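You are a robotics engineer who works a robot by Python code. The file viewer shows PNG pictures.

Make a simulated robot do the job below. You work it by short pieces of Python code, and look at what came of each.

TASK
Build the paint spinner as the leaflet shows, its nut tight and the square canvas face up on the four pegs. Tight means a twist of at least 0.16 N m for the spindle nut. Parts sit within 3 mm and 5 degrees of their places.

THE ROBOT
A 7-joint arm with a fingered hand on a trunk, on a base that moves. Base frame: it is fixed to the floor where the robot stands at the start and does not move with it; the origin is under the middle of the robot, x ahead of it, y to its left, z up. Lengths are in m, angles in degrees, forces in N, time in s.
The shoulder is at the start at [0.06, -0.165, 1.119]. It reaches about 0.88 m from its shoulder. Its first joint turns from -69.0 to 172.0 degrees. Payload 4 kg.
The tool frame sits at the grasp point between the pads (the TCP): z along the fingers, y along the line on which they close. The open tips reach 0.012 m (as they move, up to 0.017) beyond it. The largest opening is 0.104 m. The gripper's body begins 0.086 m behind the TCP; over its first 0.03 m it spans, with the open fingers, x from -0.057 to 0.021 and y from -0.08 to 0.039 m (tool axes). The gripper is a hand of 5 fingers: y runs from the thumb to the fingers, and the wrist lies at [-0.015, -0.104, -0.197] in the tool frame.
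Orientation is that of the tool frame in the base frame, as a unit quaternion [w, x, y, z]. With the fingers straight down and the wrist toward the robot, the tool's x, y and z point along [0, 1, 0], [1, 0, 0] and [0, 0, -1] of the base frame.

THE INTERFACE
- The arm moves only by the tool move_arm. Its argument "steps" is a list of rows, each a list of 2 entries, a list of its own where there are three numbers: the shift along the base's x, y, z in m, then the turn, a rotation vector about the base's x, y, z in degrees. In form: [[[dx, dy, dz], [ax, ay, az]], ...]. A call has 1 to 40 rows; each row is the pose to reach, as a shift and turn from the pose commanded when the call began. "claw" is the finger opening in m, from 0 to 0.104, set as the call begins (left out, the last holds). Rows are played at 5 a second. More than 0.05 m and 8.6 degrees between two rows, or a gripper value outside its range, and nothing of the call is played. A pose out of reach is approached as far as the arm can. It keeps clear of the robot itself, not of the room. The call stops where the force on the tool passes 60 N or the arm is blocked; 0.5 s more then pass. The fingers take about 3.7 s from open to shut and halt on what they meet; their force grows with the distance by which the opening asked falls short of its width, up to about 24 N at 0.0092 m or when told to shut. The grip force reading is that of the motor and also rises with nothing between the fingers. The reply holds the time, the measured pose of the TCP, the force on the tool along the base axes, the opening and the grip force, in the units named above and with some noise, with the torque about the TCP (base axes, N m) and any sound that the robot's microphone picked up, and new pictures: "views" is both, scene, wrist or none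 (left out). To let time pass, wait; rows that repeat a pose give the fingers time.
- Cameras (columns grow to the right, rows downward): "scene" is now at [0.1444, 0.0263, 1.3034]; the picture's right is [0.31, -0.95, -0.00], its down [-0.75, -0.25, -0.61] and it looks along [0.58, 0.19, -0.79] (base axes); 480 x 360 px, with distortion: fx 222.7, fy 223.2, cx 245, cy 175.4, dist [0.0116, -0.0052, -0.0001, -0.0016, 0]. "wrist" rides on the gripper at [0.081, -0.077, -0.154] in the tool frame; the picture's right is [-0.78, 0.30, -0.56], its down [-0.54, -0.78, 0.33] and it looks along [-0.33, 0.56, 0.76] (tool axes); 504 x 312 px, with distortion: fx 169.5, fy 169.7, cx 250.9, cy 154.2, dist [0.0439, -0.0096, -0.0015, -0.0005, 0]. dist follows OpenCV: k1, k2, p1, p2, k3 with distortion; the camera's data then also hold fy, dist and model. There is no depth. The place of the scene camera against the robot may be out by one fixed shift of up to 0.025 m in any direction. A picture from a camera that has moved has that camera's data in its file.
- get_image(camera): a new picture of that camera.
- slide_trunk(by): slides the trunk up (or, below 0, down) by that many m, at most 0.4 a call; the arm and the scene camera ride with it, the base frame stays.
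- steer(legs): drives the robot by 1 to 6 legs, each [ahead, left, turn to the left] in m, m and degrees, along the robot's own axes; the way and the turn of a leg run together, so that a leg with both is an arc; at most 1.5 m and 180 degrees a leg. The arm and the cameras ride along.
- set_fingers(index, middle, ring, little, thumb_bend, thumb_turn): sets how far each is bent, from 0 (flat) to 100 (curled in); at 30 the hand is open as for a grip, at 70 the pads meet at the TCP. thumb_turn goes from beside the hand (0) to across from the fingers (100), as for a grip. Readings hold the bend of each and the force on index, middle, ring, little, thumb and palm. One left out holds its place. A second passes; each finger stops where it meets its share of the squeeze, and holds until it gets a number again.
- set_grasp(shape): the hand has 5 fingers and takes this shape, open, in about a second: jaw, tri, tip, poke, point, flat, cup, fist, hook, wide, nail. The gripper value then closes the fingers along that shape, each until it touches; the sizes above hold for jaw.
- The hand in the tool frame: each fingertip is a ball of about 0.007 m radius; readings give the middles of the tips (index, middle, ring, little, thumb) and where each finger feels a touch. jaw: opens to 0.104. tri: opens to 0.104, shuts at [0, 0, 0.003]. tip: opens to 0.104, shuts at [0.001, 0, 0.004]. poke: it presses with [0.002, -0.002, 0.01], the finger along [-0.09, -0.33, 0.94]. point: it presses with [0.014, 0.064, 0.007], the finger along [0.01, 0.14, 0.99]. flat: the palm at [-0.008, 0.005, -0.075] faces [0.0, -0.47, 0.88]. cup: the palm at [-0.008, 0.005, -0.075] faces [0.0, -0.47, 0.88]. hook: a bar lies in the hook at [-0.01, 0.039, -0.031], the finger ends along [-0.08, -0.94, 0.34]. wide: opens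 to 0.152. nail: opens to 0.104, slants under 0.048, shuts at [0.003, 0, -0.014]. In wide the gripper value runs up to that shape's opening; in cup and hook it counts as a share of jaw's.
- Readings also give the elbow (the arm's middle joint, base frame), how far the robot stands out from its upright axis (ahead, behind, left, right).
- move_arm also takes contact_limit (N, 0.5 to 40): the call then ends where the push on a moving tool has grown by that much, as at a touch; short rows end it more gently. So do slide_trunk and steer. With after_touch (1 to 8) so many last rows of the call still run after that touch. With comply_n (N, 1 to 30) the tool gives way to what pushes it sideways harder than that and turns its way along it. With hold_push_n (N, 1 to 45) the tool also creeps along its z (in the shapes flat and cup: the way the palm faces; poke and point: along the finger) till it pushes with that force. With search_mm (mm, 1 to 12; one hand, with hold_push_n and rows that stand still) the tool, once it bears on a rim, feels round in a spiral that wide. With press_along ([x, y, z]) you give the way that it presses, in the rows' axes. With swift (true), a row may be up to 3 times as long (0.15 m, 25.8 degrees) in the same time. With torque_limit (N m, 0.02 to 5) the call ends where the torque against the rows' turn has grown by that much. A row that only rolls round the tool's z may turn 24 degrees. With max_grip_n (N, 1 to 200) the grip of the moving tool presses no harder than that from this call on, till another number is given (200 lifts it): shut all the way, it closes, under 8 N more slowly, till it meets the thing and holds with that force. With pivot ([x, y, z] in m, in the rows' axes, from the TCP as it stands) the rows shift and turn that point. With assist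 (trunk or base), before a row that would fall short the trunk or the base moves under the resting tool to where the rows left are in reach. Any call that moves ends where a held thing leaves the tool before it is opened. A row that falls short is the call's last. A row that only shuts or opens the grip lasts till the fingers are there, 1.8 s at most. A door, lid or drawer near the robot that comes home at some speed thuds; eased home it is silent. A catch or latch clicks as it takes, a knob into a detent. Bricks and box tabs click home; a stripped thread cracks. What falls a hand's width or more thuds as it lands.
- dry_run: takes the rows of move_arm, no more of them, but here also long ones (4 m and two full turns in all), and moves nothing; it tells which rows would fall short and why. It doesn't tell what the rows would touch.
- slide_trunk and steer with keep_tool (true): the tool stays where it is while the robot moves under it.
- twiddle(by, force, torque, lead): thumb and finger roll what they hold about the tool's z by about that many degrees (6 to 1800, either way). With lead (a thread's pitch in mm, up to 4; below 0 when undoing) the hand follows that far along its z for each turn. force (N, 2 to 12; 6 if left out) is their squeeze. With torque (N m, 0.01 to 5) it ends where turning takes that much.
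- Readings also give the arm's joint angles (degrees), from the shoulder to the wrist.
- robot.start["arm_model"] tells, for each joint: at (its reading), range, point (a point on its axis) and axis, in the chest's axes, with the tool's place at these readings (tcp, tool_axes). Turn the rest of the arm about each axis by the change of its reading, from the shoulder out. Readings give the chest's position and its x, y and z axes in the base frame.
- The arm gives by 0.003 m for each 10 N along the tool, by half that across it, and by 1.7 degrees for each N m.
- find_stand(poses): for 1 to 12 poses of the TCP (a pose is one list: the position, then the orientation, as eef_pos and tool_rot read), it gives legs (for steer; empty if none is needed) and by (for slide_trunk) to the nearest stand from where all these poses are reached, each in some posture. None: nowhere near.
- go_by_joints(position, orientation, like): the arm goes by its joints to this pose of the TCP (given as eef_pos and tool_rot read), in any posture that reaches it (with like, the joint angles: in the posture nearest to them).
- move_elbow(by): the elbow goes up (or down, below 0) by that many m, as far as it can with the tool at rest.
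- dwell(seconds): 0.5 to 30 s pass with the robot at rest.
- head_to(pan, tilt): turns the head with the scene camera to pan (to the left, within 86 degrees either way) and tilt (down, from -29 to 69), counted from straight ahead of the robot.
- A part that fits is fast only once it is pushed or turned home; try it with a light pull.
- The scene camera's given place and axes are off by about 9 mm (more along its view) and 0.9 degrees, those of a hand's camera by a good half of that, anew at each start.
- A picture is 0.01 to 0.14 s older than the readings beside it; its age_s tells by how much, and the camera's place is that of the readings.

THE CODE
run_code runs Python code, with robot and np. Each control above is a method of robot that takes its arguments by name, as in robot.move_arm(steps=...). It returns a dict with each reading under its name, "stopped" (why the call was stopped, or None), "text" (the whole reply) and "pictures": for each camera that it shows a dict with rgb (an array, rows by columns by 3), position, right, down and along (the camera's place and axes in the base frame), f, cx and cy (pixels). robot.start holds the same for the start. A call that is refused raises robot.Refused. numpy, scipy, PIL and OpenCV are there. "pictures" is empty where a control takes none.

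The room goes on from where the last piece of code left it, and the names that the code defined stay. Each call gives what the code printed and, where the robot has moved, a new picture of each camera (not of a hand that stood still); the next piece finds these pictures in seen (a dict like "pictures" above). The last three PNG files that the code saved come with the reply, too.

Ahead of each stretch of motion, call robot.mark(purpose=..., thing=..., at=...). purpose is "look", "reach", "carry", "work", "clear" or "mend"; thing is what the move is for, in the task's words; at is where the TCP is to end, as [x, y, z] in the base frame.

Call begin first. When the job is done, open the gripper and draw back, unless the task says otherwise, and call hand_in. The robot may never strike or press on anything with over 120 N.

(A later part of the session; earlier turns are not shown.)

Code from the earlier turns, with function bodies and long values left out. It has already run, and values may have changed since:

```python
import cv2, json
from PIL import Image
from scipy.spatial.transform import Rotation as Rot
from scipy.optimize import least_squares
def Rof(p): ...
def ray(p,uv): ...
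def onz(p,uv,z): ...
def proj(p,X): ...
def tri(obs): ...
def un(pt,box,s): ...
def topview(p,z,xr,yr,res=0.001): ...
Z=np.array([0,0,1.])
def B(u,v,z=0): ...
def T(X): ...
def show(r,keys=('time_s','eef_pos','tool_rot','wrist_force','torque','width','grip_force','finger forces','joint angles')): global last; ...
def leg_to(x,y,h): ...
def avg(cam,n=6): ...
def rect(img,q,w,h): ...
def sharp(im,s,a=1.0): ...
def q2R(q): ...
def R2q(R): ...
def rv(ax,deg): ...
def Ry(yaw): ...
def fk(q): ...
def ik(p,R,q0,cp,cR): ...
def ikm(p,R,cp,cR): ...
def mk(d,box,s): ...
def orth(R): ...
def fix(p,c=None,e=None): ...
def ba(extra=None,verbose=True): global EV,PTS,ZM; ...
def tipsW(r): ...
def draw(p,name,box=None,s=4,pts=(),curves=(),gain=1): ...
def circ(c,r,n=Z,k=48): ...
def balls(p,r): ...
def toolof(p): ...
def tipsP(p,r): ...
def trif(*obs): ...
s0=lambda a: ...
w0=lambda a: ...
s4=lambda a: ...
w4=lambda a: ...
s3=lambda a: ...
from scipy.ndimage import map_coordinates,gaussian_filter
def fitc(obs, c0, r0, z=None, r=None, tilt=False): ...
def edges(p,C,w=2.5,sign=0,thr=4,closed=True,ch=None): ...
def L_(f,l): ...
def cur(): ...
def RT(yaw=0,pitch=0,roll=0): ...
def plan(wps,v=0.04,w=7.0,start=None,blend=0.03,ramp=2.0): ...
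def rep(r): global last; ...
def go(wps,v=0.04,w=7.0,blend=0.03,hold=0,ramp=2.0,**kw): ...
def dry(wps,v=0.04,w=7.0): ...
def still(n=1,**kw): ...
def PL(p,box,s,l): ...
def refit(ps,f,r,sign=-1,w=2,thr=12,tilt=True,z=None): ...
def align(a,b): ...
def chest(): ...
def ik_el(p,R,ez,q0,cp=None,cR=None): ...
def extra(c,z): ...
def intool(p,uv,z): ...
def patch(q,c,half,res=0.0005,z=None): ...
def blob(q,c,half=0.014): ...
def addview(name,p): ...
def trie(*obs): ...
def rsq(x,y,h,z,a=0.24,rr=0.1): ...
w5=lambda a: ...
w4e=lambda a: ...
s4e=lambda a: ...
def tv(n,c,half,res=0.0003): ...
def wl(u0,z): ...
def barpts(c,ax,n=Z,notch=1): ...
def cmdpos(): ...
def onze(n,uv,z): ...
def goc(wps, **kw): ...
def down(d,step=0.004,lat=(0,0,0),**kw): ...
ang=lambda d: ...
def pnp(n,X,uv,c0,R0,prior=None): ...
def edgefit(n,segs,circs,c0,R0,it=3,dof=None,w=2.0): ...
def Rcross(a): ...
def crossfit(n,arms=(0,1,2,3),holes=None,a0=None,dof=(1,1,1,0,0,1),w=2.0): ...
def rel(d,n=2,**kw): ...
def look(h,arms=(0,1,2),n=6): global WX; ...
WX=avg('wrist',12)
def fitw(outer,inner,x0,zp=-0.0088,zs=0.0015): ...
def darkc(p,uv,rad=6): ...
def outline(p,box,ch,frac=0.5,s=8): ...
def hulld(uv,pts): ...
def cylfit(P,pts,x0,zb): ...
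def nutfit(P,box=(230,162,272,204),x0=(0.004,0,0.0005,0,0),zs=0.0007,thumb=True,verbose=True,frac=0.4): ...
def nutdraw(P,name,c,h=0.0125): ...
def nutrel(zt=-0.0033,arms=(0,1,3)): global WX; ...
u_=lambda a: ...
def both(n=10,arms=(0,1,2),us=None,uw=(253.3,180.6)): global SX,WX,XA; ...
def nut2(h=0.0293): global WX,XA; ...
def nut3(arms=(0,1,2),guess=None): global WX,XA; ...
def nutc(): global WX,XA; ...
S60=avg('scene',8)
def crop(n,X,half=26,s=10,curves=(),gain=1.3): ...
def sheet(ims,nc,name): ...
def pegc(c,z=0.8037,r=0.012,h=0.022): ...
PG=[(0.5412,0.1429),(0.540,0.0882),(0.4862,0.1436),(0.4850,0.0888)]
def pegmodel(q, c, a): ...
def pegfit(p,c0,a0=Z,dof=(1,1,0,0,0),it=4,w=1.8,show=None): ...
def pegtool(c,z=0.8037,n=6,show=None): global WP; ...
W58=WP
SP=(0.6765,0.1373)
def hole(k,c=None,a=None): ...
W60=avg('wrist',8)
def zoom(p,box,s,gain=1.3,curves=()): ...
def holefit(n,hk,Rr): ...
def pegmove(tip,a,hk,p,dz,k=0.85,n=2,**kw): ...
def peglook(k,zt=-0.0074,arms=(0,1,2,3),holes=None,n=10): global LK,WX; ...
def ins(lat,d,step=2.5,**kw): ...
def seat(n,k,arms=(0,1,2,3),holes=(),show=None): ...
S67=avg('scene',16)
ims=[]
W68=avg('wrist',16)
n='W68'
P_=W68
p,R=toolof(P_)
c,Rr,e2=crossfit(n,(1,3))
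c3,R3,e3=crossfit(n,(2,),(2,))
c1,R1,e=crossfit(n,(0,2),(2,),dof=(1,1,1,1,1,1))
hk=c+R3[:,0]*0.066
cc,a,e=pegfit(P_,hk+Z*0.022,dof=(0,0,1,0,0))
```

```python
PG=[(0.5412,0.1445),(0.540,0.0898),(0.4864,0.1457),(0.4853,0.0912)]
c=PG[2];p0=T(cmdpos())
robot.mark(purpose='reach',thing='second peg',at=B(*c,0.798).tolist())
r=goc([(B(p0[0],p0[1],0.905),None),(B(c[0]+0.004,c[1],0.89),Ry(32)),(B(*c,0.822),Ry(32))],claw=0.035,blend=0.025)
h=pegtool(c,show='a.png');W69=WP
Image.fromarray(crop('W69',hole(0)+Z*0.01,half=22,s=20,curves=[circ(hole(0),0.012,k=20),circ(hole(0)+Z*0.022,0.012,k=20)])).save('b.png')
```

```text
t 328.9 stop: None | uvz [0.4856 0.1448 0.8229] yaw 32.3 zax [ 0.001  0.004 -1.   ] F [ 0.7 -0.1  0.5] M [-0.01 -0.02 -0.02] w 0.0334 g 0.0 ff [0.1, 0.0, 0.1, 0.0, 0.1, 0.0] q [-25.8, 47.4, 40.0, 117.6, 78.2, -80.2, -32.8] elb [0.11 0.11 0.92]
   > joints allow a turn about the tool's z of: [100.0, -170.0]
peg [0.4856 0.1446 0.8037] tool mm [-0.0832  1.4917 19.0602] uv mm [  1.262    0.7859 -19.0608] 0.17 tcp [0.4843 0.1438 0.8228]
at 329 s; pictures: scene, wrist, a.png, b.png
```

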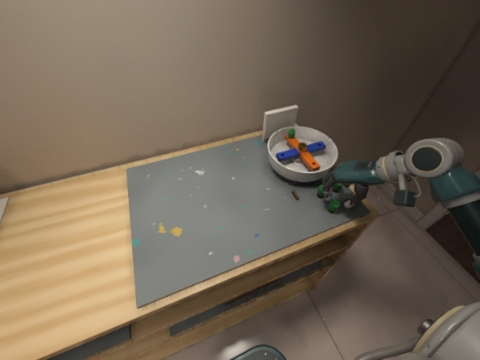

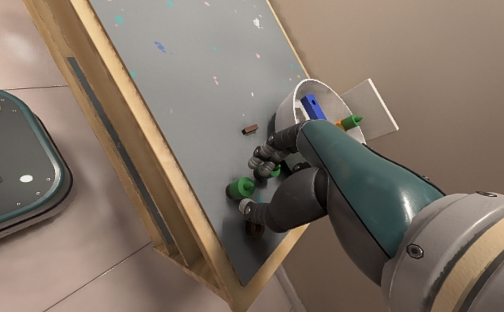

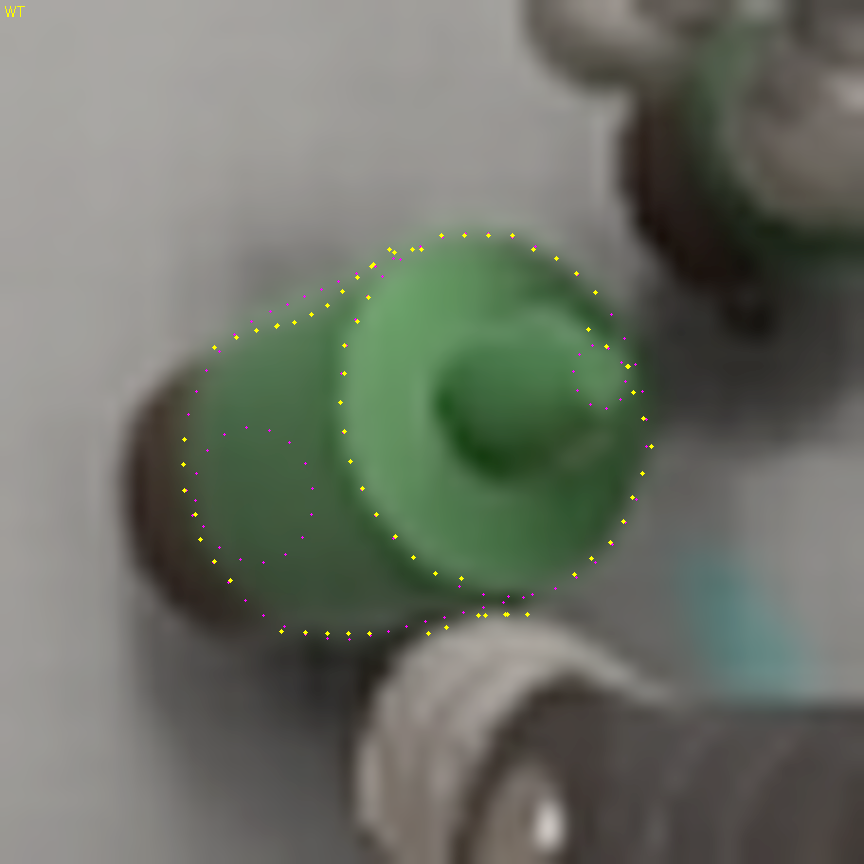

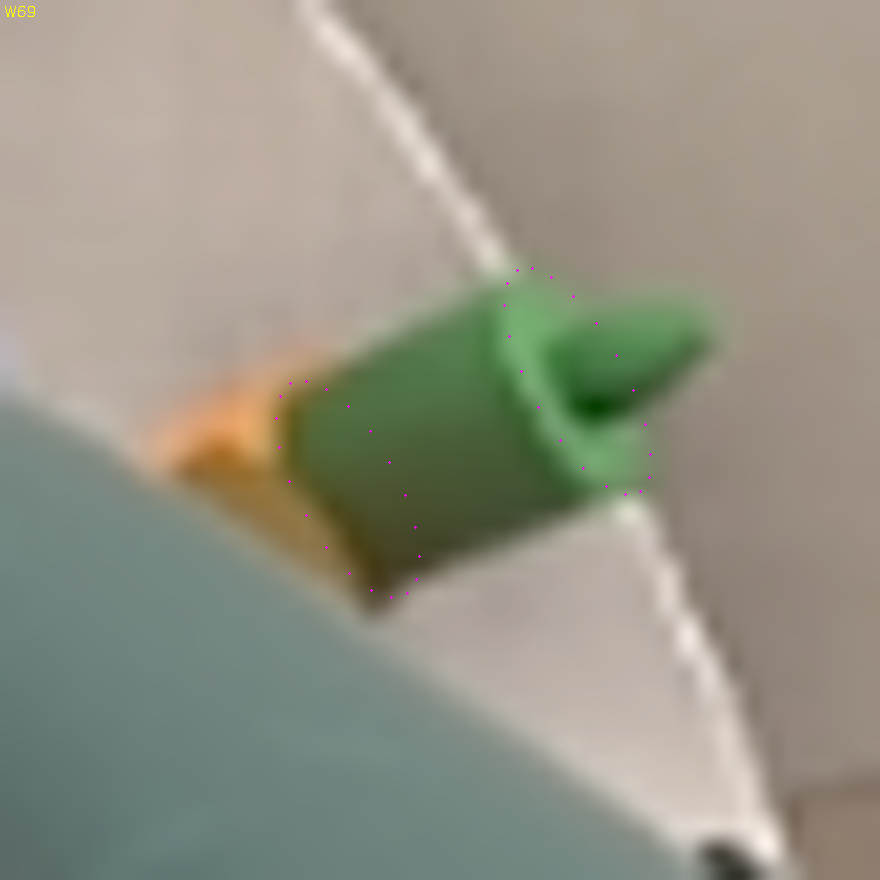

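```python
r=rel((0.9,0.9,-24),3);z1=T(r['eef_pos'])[2]
h=pegtool(PG[2],show='a.png');z2=T(toolof(WP)[0])[2]
if np.hypot(h[0],h[1]+0.0004)<0.0016:
    r=still(1,claw=0.0);z3=T(r['eef_pos'])[2];h=pegtool(PG[2],show='b.png');z4=T(toolof(WP)[0])[2]
    ZT=np.mean([z1,z2,z3,z4])-0.8037;print(ZT,r['fingertips'])
```

```text
t 329.8 stop: None | uvz [0.4866 0.146  0.8002] yaw 32.3 zax [ 0.001  0.004 -1.   ] F [ 0.4  0.  -0.4] M [-0.    0.01  0.  ] w 0.0334 g 0.1 ff [0.0, 0.0, 0.0, 0.1, 0.0, 0.0] q [-26.1, 45.8, 37.5, 116.2, 76.4, -77.9, -35.0] elb [0.1  0.12 0.91]
   > joints allow a turn about the tool's z of: [300.0, -170.0]
peg [0.4864 0.146  0.8037] tool mm [ 0.2602 -0.1786 -3.4603] uv mm [-0.2877  0.1131  3.4609] 0.11 tcp [0.4867 0.1459 0.8002]
t 331.3 stop: None | uvz [0.4872 0.1458 0.7998] yaw 32.3 zax [ 0.001  0.004 -1.   ] F [-0.2 -0.6  0.7] M [-0.01 -0.01 -0.02] w 0.0172 g 12.4 ff [5.7, 4.4, 0.1, 0.0, 10.5, 0.0] q [-26.0, 45.8, 37.4, 116.1, 76.3, -77.8, -35.0] elb [0.1  0.12 0.91]
   > mean force: [-0.11, 0.09, 0.24]
   > touch: [[0.0071, 0.0106, 0.004], [-0.0054, 0.0112, 0.0044], -, -, [0.0005, -0.0114, 0.0025]]
   > joints allow a turn about the tool's z of: [300.0, -170.0]
peg [0.4881 0.1479 0.8037] tool mm [ 0.6219  1.3463 -4.1131] uv mm [0.8005 1.2297 4.1187] 0.21 tcp [0.4873 0.1466 0.7996]
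-0.0037449019963377017 [[0.0095, 0.0149, 0.0047], [-0.0079, 0.0144, 0.0028], [-0.0249, -0.0067, -0.0598], [-0.0356, -0.0064, -0.0664], [-0.0005, -0.0169, 0.0032]]
at 331 s; pictures: scene, wrist, a.png, b.png
```

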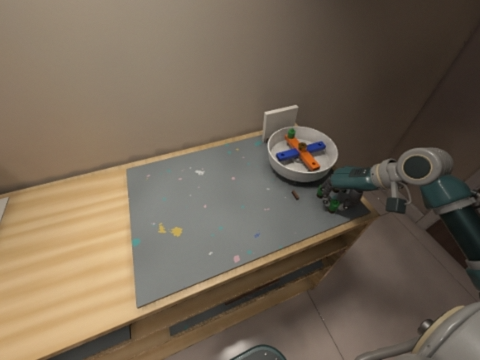

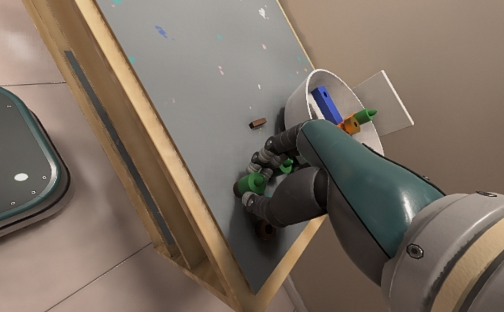

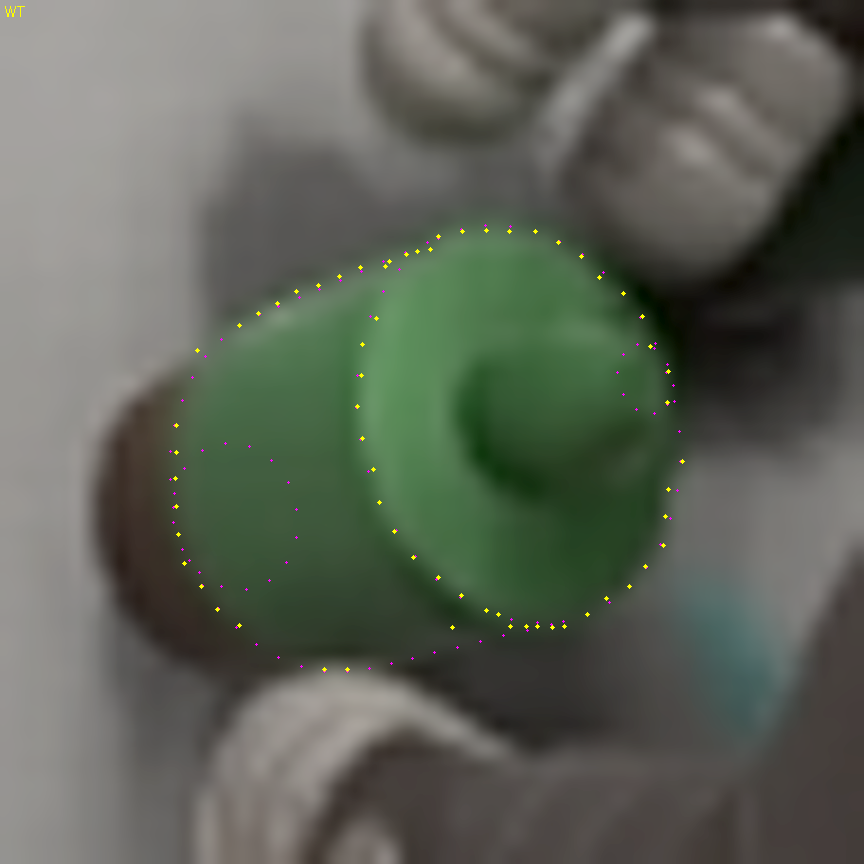

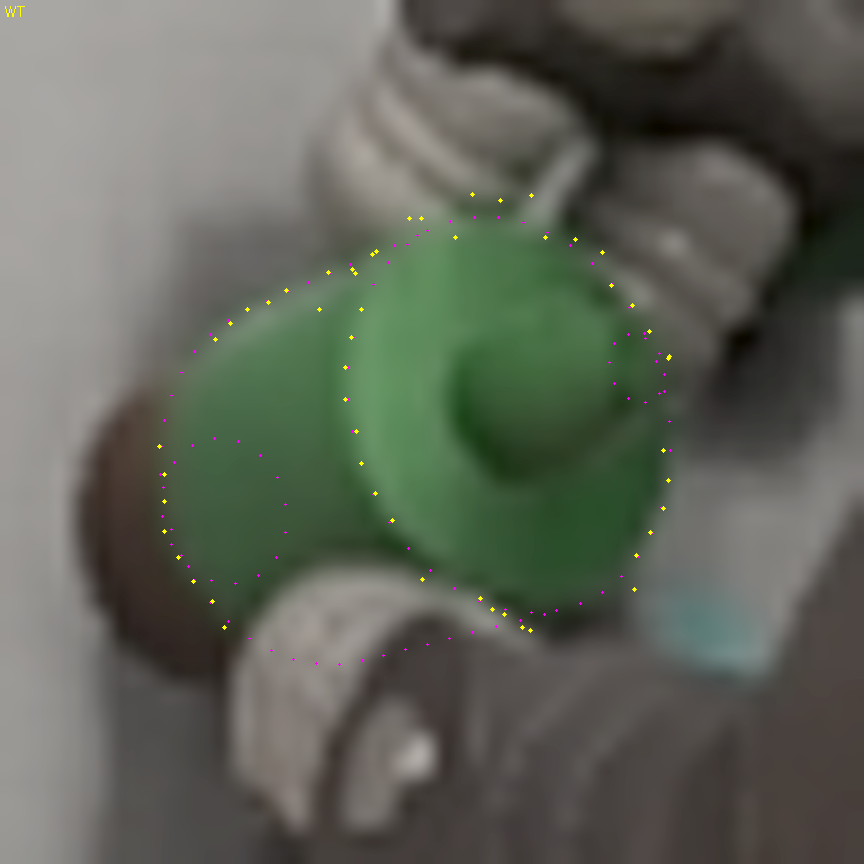

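```python
XA=-1.3;SP=(0.6766,0.1371);H=T(hole(1,a=-2));p0=T(cmdpos())
robot.mark(purpose='carry',thing='second peg',at=(hole(1)+Z*0.018).tolist())
r=goc([(B(p0[0],p0[1],0.85),None),(B(p0[0]+0.015,p0[1]+0.005,0.897),None),(B(H[0]-0.012,H[1]-0.003,0.897),None),(B(H[0],H[1],0.883),None)],blend=0.02)
def peghand(P_,zt):
    p,R=toolof(P_);cc,a,e=pegfit(P_,p+R@[0,0,zt],dof=(1,1,0,1,1));cc,a,e=pegfit(P_,cc,a,dof=(1,1,0,1,1),w=1.1);tip=cc-a*0.034
    print('peg top tool',R.T@(cc-p)*1e3,'grip level',R.T@(cc-a*(0.004-zt)-p)*1e3,'axis',T(a),'tip tool',R.T@(tip-p)*1e3,round(e,2));return p,R,cc,a,tip
def crosscurves(c,Rr):
    cs=[circ(c+Rr@rv(Z,90*j)@[.066,0,0],.0053,k=16) for j in range(4)]
    for j in range(4):
        Q=Rr@rv(Z,90*j)
        for a_,b_ in [((.082,-.013,0),(.016,-.013,0)),((.082,.013,0),(.016,.013,0)),((.082,-.013,0),(.082,.013,0))]: cs.append(c+np.linspace(a_,b_,12)@Q.T)
    return cs
W70=avg('wrist',14);p,R,cc,a,tip=peghand(W70,ZT)
c,Rr,e=crossfit('W70',(1,2));print(T(c),ang(T(Rr[:,0])),e)
hk,e=holefit('W70',c+Rr@[0,.066,0],Rr);print(T(hk),e,'tip-hole',T(tip-hk)*1e3,'cmd-act',T(cmdpos()-p)*1e3)
Image.fromarray(zoom(W70,(170,120,350,290),6,curves=crosscurves(c,Rr))).save('a.png')
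Image.fromarray(zoom(W70,(215,160,280,215),16,curves=[circ(hk,.0053,k=20),circ(cc+a*0.013,0.002,a,10)]+pegmodel(fix(W70),cc,a))).save('b.png')
```

```text
t 333.9 stop: None | uvz [0.6797 0.2018 0.8819] yaw 31.9 zax [ 0.005  0.002 -1.   ] F [-0.8 -0.4  0. ] M [ 0.04  0.05 -0.01] w 0.0152 g 15.8 ff [8.8, 7.0, 0.1, 0.1, 14.1, 0.1] q [31.9, 58.9, -16.1, 95.7, 75.2, -74.9, -17.3] elb [0.3  0.08 0.98]
   > touch: [[0.006, 0.011, 0.0037], [-0.0058, 0.0101, 0.0041], -, -, [0.0005, -0.0114, 0.0031]]
   > joints allow a turn about the tool's z of: [180.0, -150.0]
peg top tool [ 0.8972  1.7555 -3.7404] grip level [0.6021 1.3595 3.9888] axis [0.0228 0.057  0.9981] tip tool [-0.398   0.0168 30.1904] 0.1
[0.6773 0.1373 0.8323] -0.49766023668241344 0.6517565012635038
[0.6787 0.2038 0.8323] 0.3546946810170851 tip-hole [ 0.204  -2.0028 19.3568] cmd-act [0.2953 1.4558 0.9803]
at 334 s; pictures: scene, wrist, a.png, b.png
```

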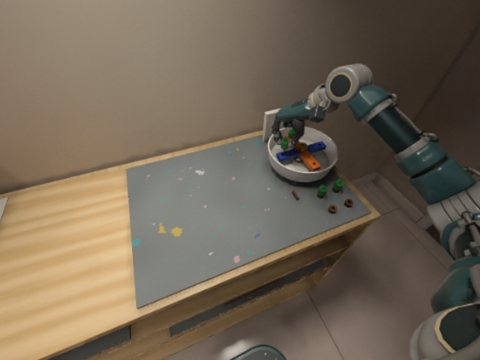

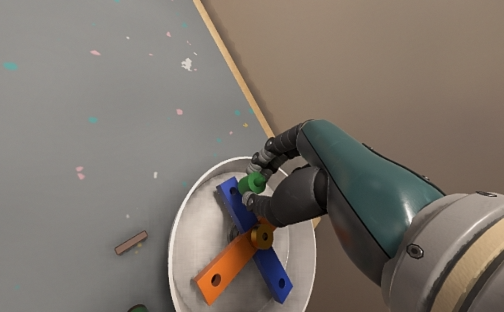

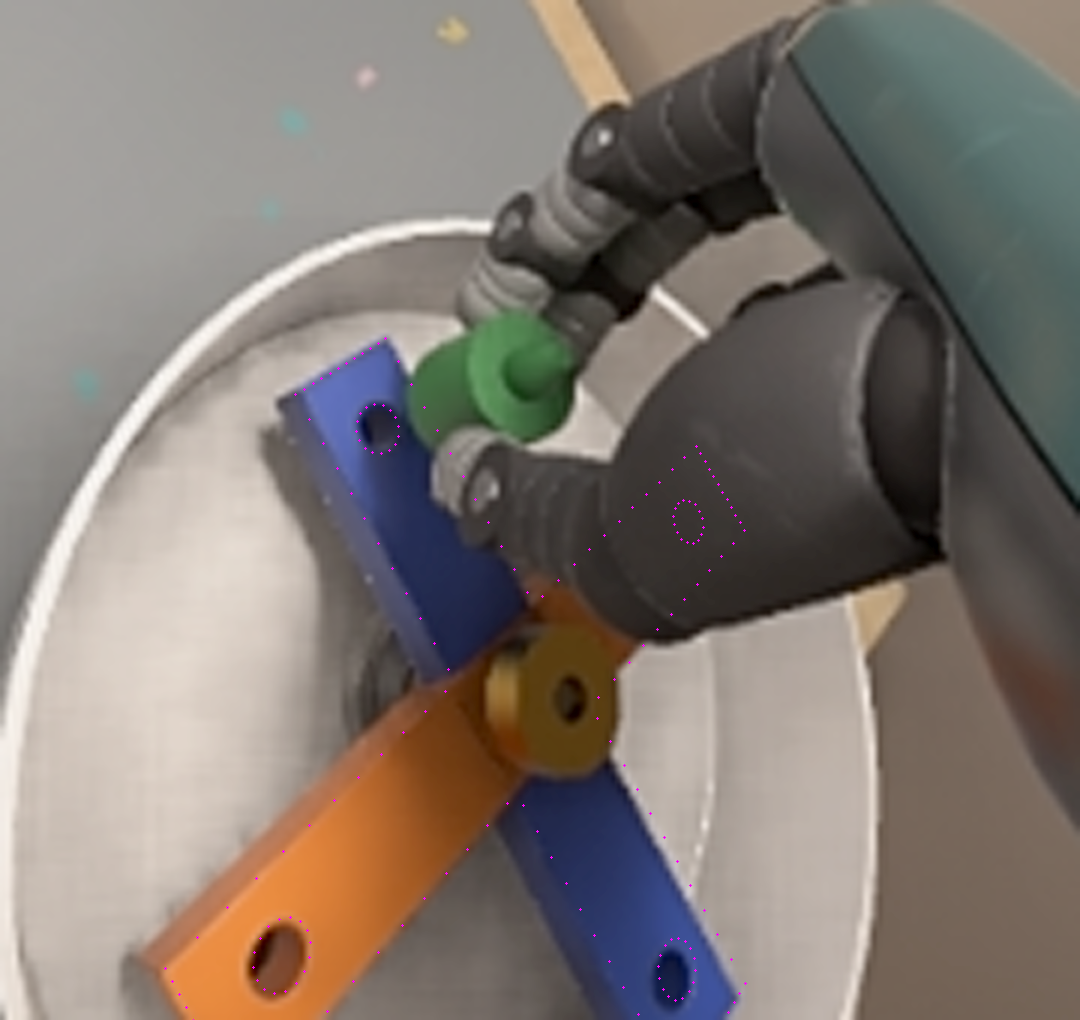

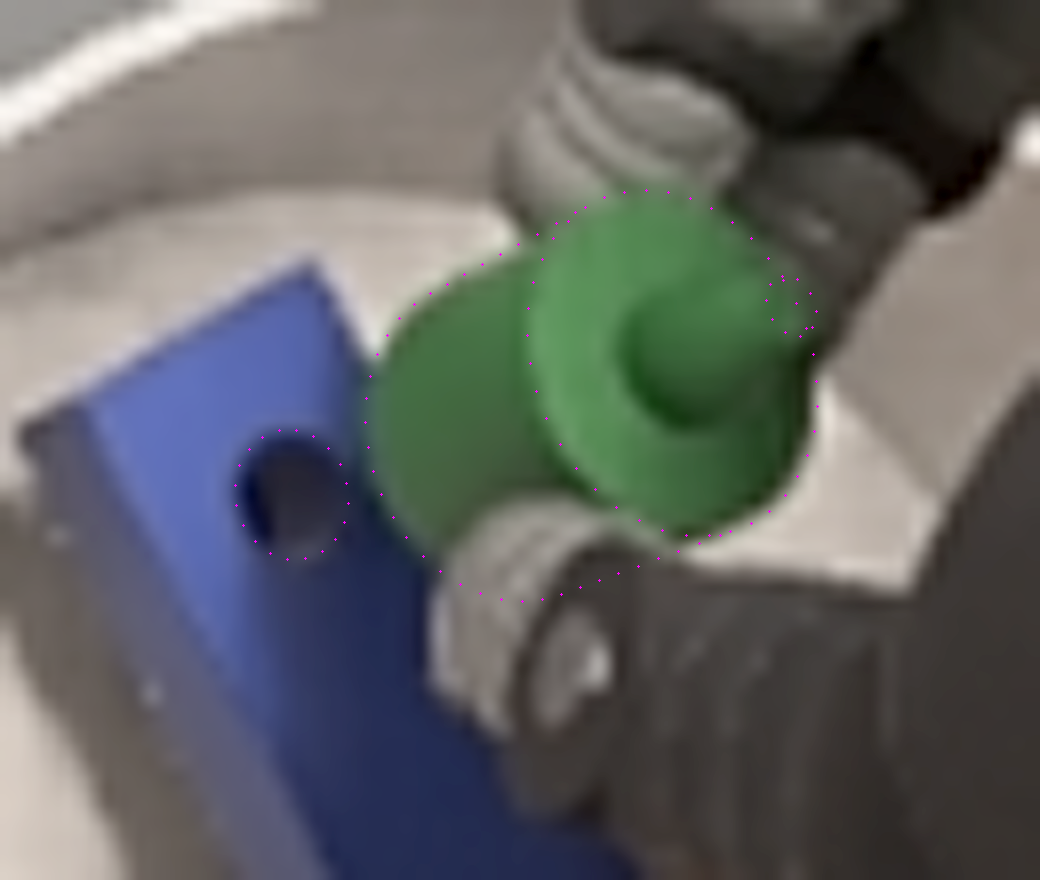

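```python
XS=np.array([0.6770,0.1372,0.8335,0,0,-0.6,-1.9])   # centre uvz, tilt about u,v (deg), orange angle, blue angle
def xpose(x,k): return B(*x[:3]),Rot.from_rotvec(np.radians(B(x[3],x[4],0))).as_matrix()@Rcross(x[5+k%2]+90*k)
def xhole(x,k): c,Q=xpose(x,k);return c+Q@[.066,0,0]
def xfit(P_,arms=(0,1,2,3),holes=(),x0=None,tiltw=0.3,show=None,box=(150,100,370,312),s=5):
    x=(XS if x0 is None else x0).copy();q=fix(P_);im=P_['rgb'].astype(float);col=(im[...,0]-im[...,2])/(im.mean(2)+10);gr=(im[...,1]-(im[...,0]+im[...,2])/2)/(im.mean(2)+10)
    M=[]
    for k in arms:
        c,Q=xpose(x,k);o=Q.T@(q['position']-c)
        for a,b,nn in [((.08,-.013,0),(.018,-.013,0),(0,-1,0)),((.08,.013,0),(.018,.013,0),(0,1,0)),((.082,-.011,0),(.082,.011,0),(1,0,0))]:
            C=np.linspace(a,b,28 if nn[1] else 11)
            if np.dot(nn,o-C.mean(0))>0: C=C-0.014*Z
            M.append((k,C,False))
    for k in holes: M.append((k,circ([.066,0,0],.0052,k=24),True))
    W=lambda x,k,C:(lambda c,Q:c+C@Q.T)(*xpose(x,k))
    for w in (2.5,1.8,1.2,1.2):
        E=[]
        for k,C,cl in M:
            e=edges(P_,W(x,k,C),w,0,5,closed=cl)
            if len(e):
                v=map_coordinates(col,[e[:,1],e[:,0]],order=1);g=map_coordinates(gr,[e[:,1],e[:,0]],order=1);e=e[((v>0.3) if k%2==0 else (v<0.08))&(g<0.03)]
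            E.append(e)
        def f(y):
            o=[]
            for (k,C,cl),e in zip(M,E):
                if not len(e):continue
                uv=proj(q,W(y,k,np.r_[C,C[:1]] if cl else C));m=(uv[1:]+uv[:-1])/2;t=np.diff(uv,axis=0);t/=np.linalg.norm(t,axis=1)[:,None]
                i=np.linalg.norm(e[:,None]-m[None],axis=2).argmin(1);d=e-m[i];o.append(d[:,0]*t[i,1]-d[:,1]*t[i,0])
            return np.r_[np.concatenate(o),y[3:5]*tiltw,(y[5]-y[6]-1.3)*0.3]
        sol=least_squares(f,x,x_scale=[1e-3]*3+[1]*4,loss='cauchy',f_scale=0.3);x=sol.x
    if show:
        I=zoom(P_,box,s,curves=[W(x,k,C[::2]) for k,C,cl in M])
        for e in E:
            for uv in e: cv2.circle(I,tuple(int(round(b)) for b in (uv-box[:2]+.5)*s-.5),1,(255,255,0),-1)
        Image.fromarray(I).save(show)
    print('xfit',x.round(4),'med',np.median(np.abs(sol.fun)).round(2),len(sol.fun));return x
x=xfit(W70,(1,2,3),(1,2,3),show='a.png');hk=xhole(x,1);h2,e=holefit('W70',hk,Rr);print(T(hk),T(h2),'tip-hole',T(tip-hk)*1e3,T(tip-h2)*1e3)
for n in ('W61','W62','W63','W64','W65','W66','W67','W68'):
    P_=globals()[n];y=xfit(P_,holes=(1,2,3));print('   ',n,T(xhole(y,0)-toolof(P_)[0])*1e3)
```

```text
xfit [ 0.6765  0.1376  0.832  -0.5776 -0.4604  0.0174 -2.1874] med 0.1 226
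[0.679  0.2035 0.8313] [0.6792 0.2037 0.8313] tip-hole [-0.0855 -1.7371 20.2624] [-0.2822 -1.8756 20.2624]
xfit [ 0.6774  0.1372  0.833  -0.3081  0.2091 -1.452  -2.9455] med 0.19 302
    W61 [  0.15     0.3307 -42.4015]
xfit [ 0.6763  0.1377  0.8346 -0.2106  0.3417 -1.4369 -2.9193] med 0.11 301
    W62 [  0.7741  -0.9652 -34.8187]
xfit [ 0.6766  0.1374  0.8356 -0.2662  1.4304 -1.3197 -2.7594] med 0.19 299
    W63 [ -0.5904  -1.3245 -28.0006]
xfit [ 0.6768  0.138   0.8337 -0.2579 -0.1414 -0.8657 -2.2278] med 0.2 307
    W64 [  1.4902   0.119  -24.3848]
xfit [ 0.6759  0.1373  0.8333  0.0138  1.5207 -0.8606 -2.2151] med 0.2 296
    W65 [  1.5772  -0.2029 -16.0753]
xfit [ 0.6763  0.137   0.8329  0.0007  2.4514 -0.6875 -2.1051] med 0.19 281
    W66 [  1.0823  -0.0301 -15.415 ]
xfit [ 0.6764  0.1368  0.8329 -0.2108  0.1048 -0.3738 -1.8733] med 0.19 290
    W67 [  0.9574   0.2071 -17.1918]
xfit [ 0.6773  0.1357  0.8334 -0.1686 -0.1484 -0.5374 -1.9747] med 0.11 290
    W68 [  1.3392  -0.414  -16.1847]
at 334 s; pictures: a.png
```

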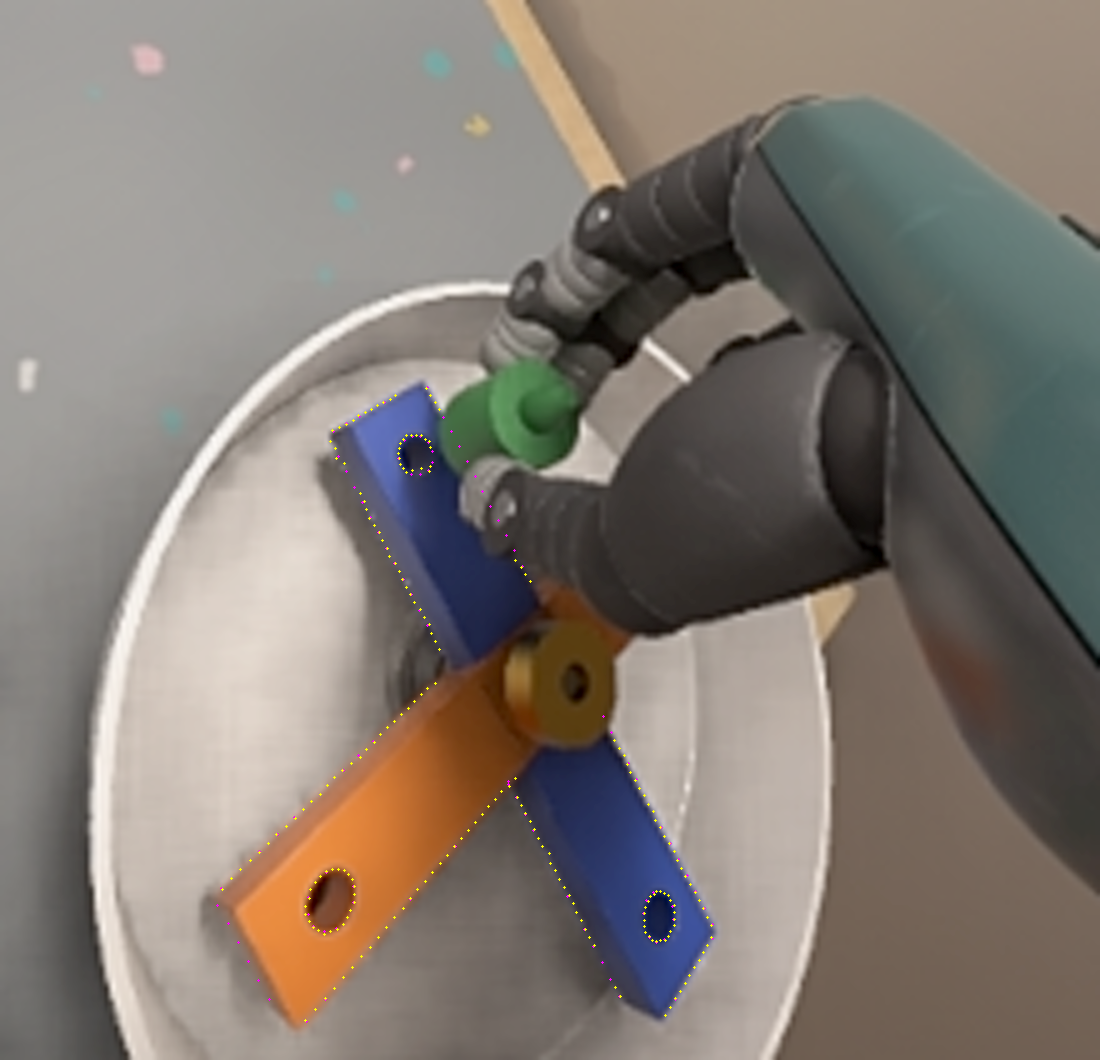

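```python
r=pegmove(tip,a,hk,p,0.005,n=3)
def plook(k,arms,holes):
    global WX,p,R,cc,a,tip,hk,x
    WX=avg('wrist',12);p,R,cc,a,tip=peghand(WX,ZT);x=xfit(WX,arms,holes,show='a.png');hk=xhole(x,k);print('tip-hole',T(tip-hk)*1e3,'foot-hole',T(cc-a*0.022-hk)*1e3,'cmd-act',T(cmdpos()-p)*1e3)
    Image.fromarray(zoom(WX,(215,160,280,215),14,curves=[circ(hk,.0053,k=20),circ(cc+a*0.013,0.002,a,10)]+pegmodel(fix(WX),cc,a))).save('b.png')
plook(1,(1,2,3),(2,3));W71=WX
```

```text
t 335.7 stop: None | uvz [0.6788 0.2018 0.8681] yaw 32.0 zax [ 0.024  0.044 -0.999] F [ 0.6 -0.2  0.5] M [-0.01 -0.   -0.02] w 0.0154 g 16.2 ff [9.7, 6.4, 0.0, 0.0, 14.5, 0.0] q [28.0, 58.7, -14.1, 95.1, 76.9, -71.1, -19.2] elb [0.29 0.08 0.97]
   > touch: [[0.0067, 0.0116, 0.0026], [-0.0059, 0.0098, 0.0037], -, -, [0.0016, -0.0116, 0.0037]]
   > joints allow a turn about the tool's z of: [100.0, -150.0]
peg top tool [ 1.1379  1.6412 -3.6452] grip level [0.8343 1.2856 4.0856] axis [-0.0064  0.0139  0.9999] tip tool [-0.1947  0.0803 30.2928] 0.12
xfit [ 0.6765  0.1354  0.8325 -0.3342 -0.5352 -0.0568 -2.1237] med 0.19 197
tip-hole [1.1762 1.1111 3.9496] foot-hole [ 1.0993  1.278  15.9482] cmd-act [-0.408   2.2761  0.7528]
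at 336 s; pictures: scene, wrist, a.png, b.png
```

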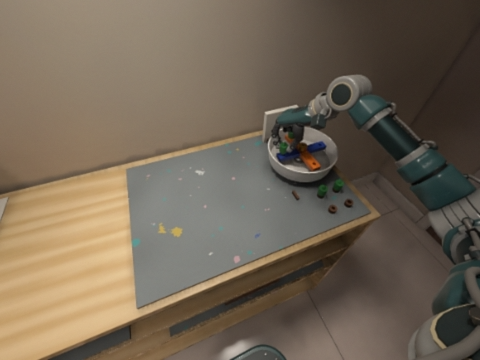

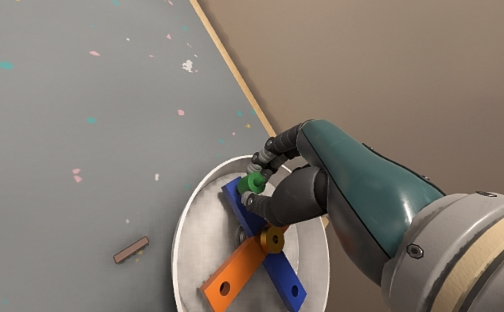

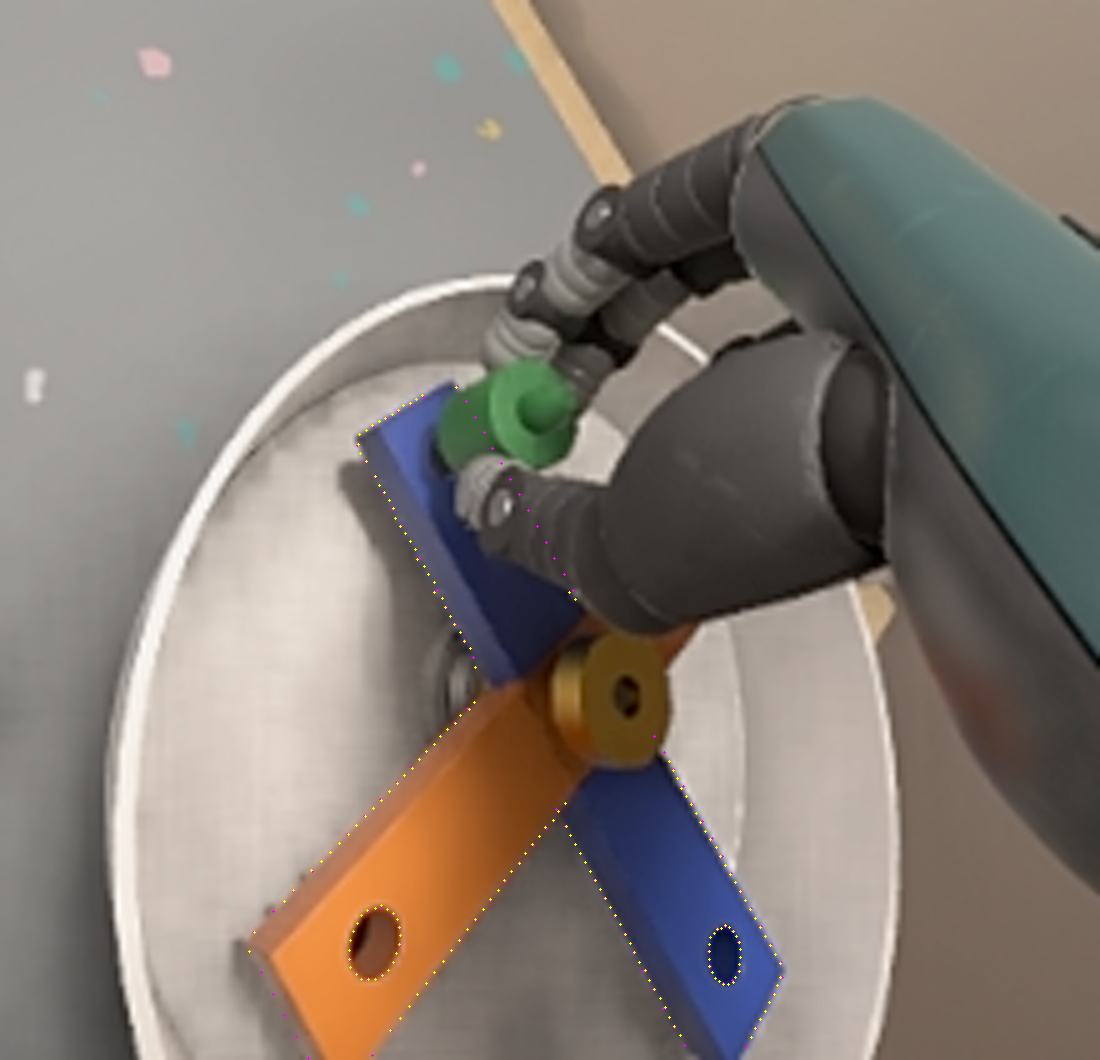

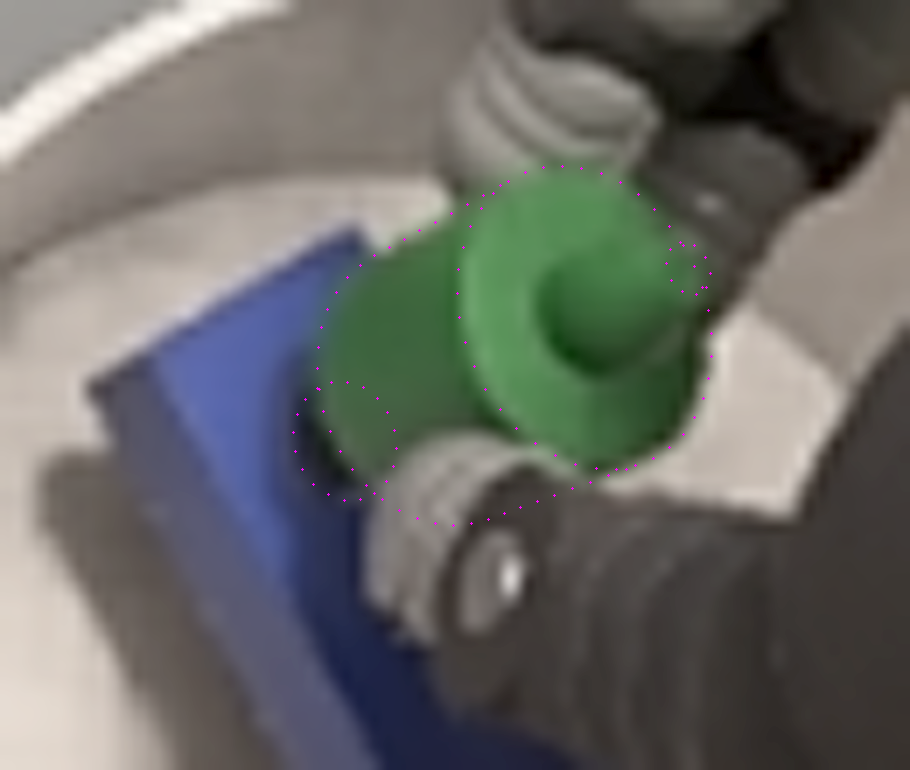

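```python
robot.mark(purpose='work',thing='second peg',at=(hole(1)+Z*0.018).tolist())
def ins2(lat,zs,**kw): return rep(robot.move_arm(steps=[[(B(lat[0],lat[1],-z)*1e-3).tolist(),[0,0,0]] for z in zs],**kw))
r=ins2((-1.15,-1.15),(0.8,2.5,5,8,11,14,17,19),contact_limit=3)
plook(1,(1,2,3),(2,3));W72=WX
```

```text
t 337.7 stop: None | uvz [0.6777 0.2028 0.8506] yaw 32.0 zax [ 0.026  0.046 -0.999] F [-0.5  0.5  1.4] M [-0.02  0.03  0.03] w 0.0154 g 16.0 ff [9.7, 7.0, 0.1, 0.1, 14.7, 0.0] q [25.9, 58.3, -14.1, 94.8, 76.5, -69.0, -20.2] elb [0.28 0.08 0.96]
   > touch: [[0.0071, 0.0112, 0.0041], [-0.0064, 0.0098, 0.0043], -, -, [0.0005, -0.0113, 0.0026]]
   > joints allow a turn about the tool's z of: [180.0, -150.0]
peg top tool [ 0.9079  1.4182 -3.6612] grip level [0.7065 1.4867 4.0808] axis [-0.0457 -0.0258  0.9986] tip tool [ 0.0235  1.7188 30.326 ] 0.16
xfit [ 0.6786  0.1377  0.8314 -2.3321 -0.5946  0.2488 -1.9504] med 0.2 195
tip-hole [  1.0961   0.8483 -11.2721] foot-hole [0.5471 0.5381 0.7113] cmd-act [-2.2039  0.0013  0.4156]
at 338 s; pictures: scene, wrist, a.png, b.png
```

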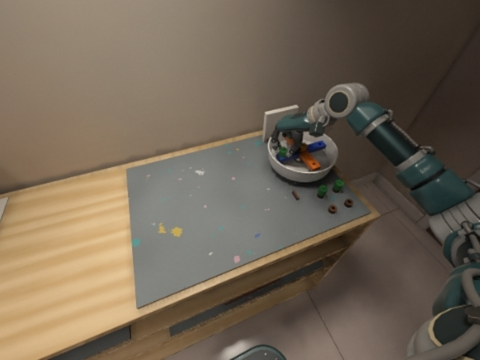

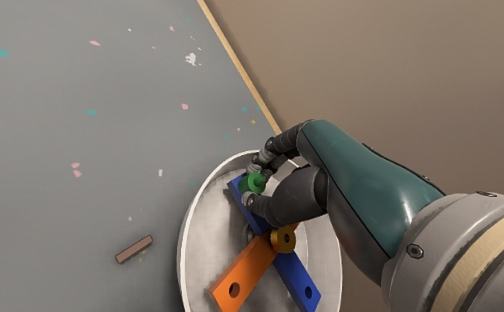

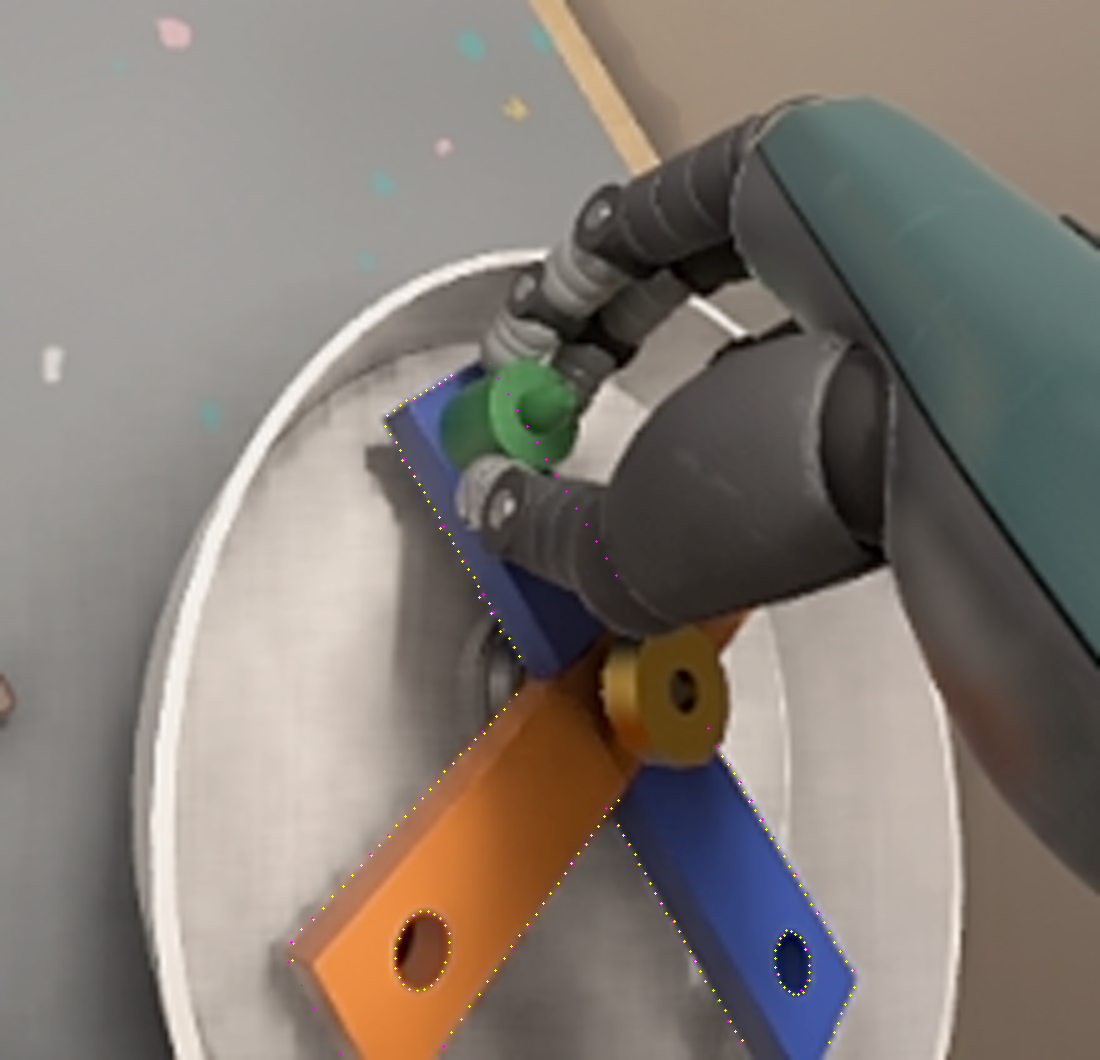

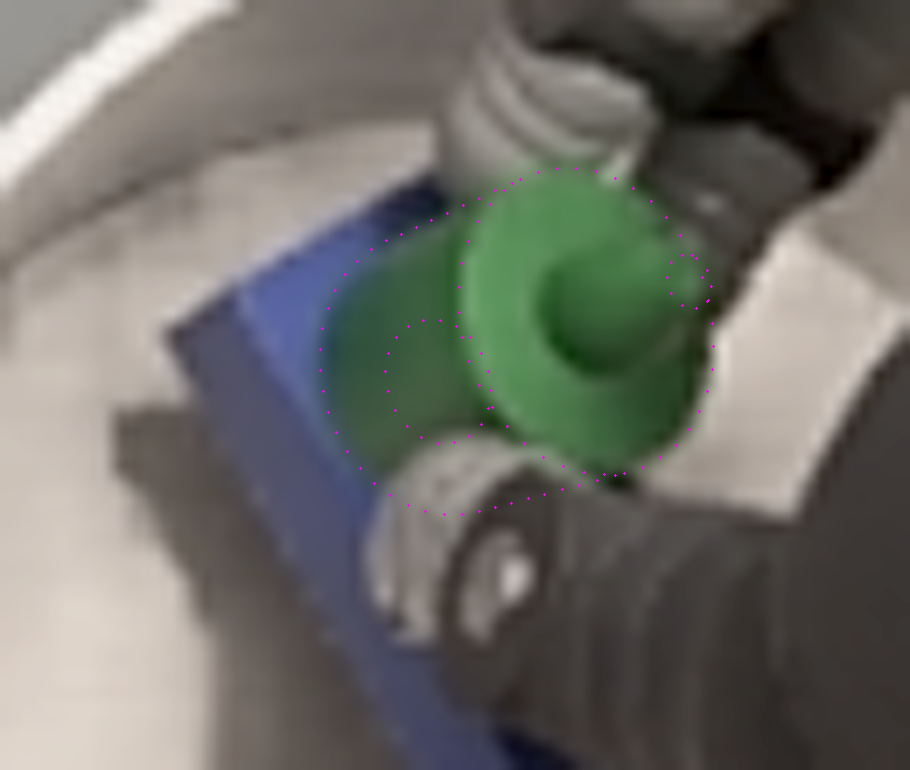

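```python
r=ins2((0,0),(2,4,6,7.5),contact_limit=9)
plook(1,(1,2,3),(2,3));W73=WX
dz=0.8565-T(cmdpos())[2];print(dz)
r=rep(robot.move_arm(steps=[[[0,0,dz*f],[0,0,0]] for f in (0.4,0.75,1,1)]))
plook(1,(1,2,3),(2,3));W74=WX
```

```text
t 339.3 stop: stopped in row 4: the force on the tool changed by as much as was asked; the commanded pose now lies on the row's line, as far along as the tool got | uvz [0.6779 0.2026 0.8492] yaw 31.8 zax [ 0.027  0.047 -0.999] F [-0.2  0.9  3.8] M [-0.01  0.05 -0.01] w 0.0158 g 16.4 ff [10.0, 7.5, 0.0, 0.0, 15.2, 0.0] q [25.6, 58.3, -14.0, 94.7, 76.5, -68.7, -20.4] elb [0.28 0.08 0.96]
   > touch: [[0.0065, 0.0112, 0.0044], [-0.0061, 0.0102, 0.0042], -, -, [0.0014, -0.0114, 0.0031]]
   > joints allow a turn about the tool's z of: [180.0, -150.0]
   > stopped in row 4: the force on the tool changed by as much as was asked; the commanded pose now lies on the row's line, as far along as the tool got
peg top tool [ 1.1683  2.2783 -3.6103] grip level [0.7585 2.1139 4.122 ] axis [-0.038   0.0119  0.9992] tip tool [-0.6305  1.5565 30.3344] 0.19
xfit [ 0.6761  0.1388  0.8338 -3.4667 -0.7    -0.3486 -2.2265] med 0.19 195
tip-hole [  1.5296  -0.1021 -11.8955] foot-hole [1.074  0.0405 0.095 ] cmd-act [-0.2033 -0.6583 -2.0967]
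0.010400152333478463
t 340.5 stop: None | uvz [0.6766 0.2019 0.8582] yaw 31.8 zax [ 0.027  0.047 -0.999] F [-1.5  0.2  0.4] M [ 0.    0.   -0.03] w 0.0168 g 16.6 ff [8.7, 6.3, 0.0, 0.0, 14.1, 0.0] q [26.3, 58.8, -13.7, 95.2, 76.9, -69.7, -19.8] elb [0.28 0.08 0.97]
   > touch: [[0.0072, 0.0098, 0.0037], [-0.0064, 0.0107, 0.0036], -, -, [0.0002, -0.0116, 0.0027]]
   > joints allow a turn about the tool's z of: [100.0, -150.0]
peg top tool [ 0.2285  1.3743 -3.6729] grip level [0.2906 1.2942 4.0713] axis [-0.0155 -0.0471  0.9988] tip tool [ 0.5009  1.0227 30.3241] 0.11
xfit [ 0.6772  0.1369  0.8337 -0.4657 -0.2547 -0.3116 -2.095 ] med 0.2 201
tip-hole [-0.5763  0.4588 -5.0124] foot-hole [-0.7627 -0.106   6.9729] cmd-act [ 0.0947  1.3217 -1.366 ]
at 341 s; pictures: scene, wrist, a.png, b.png
```

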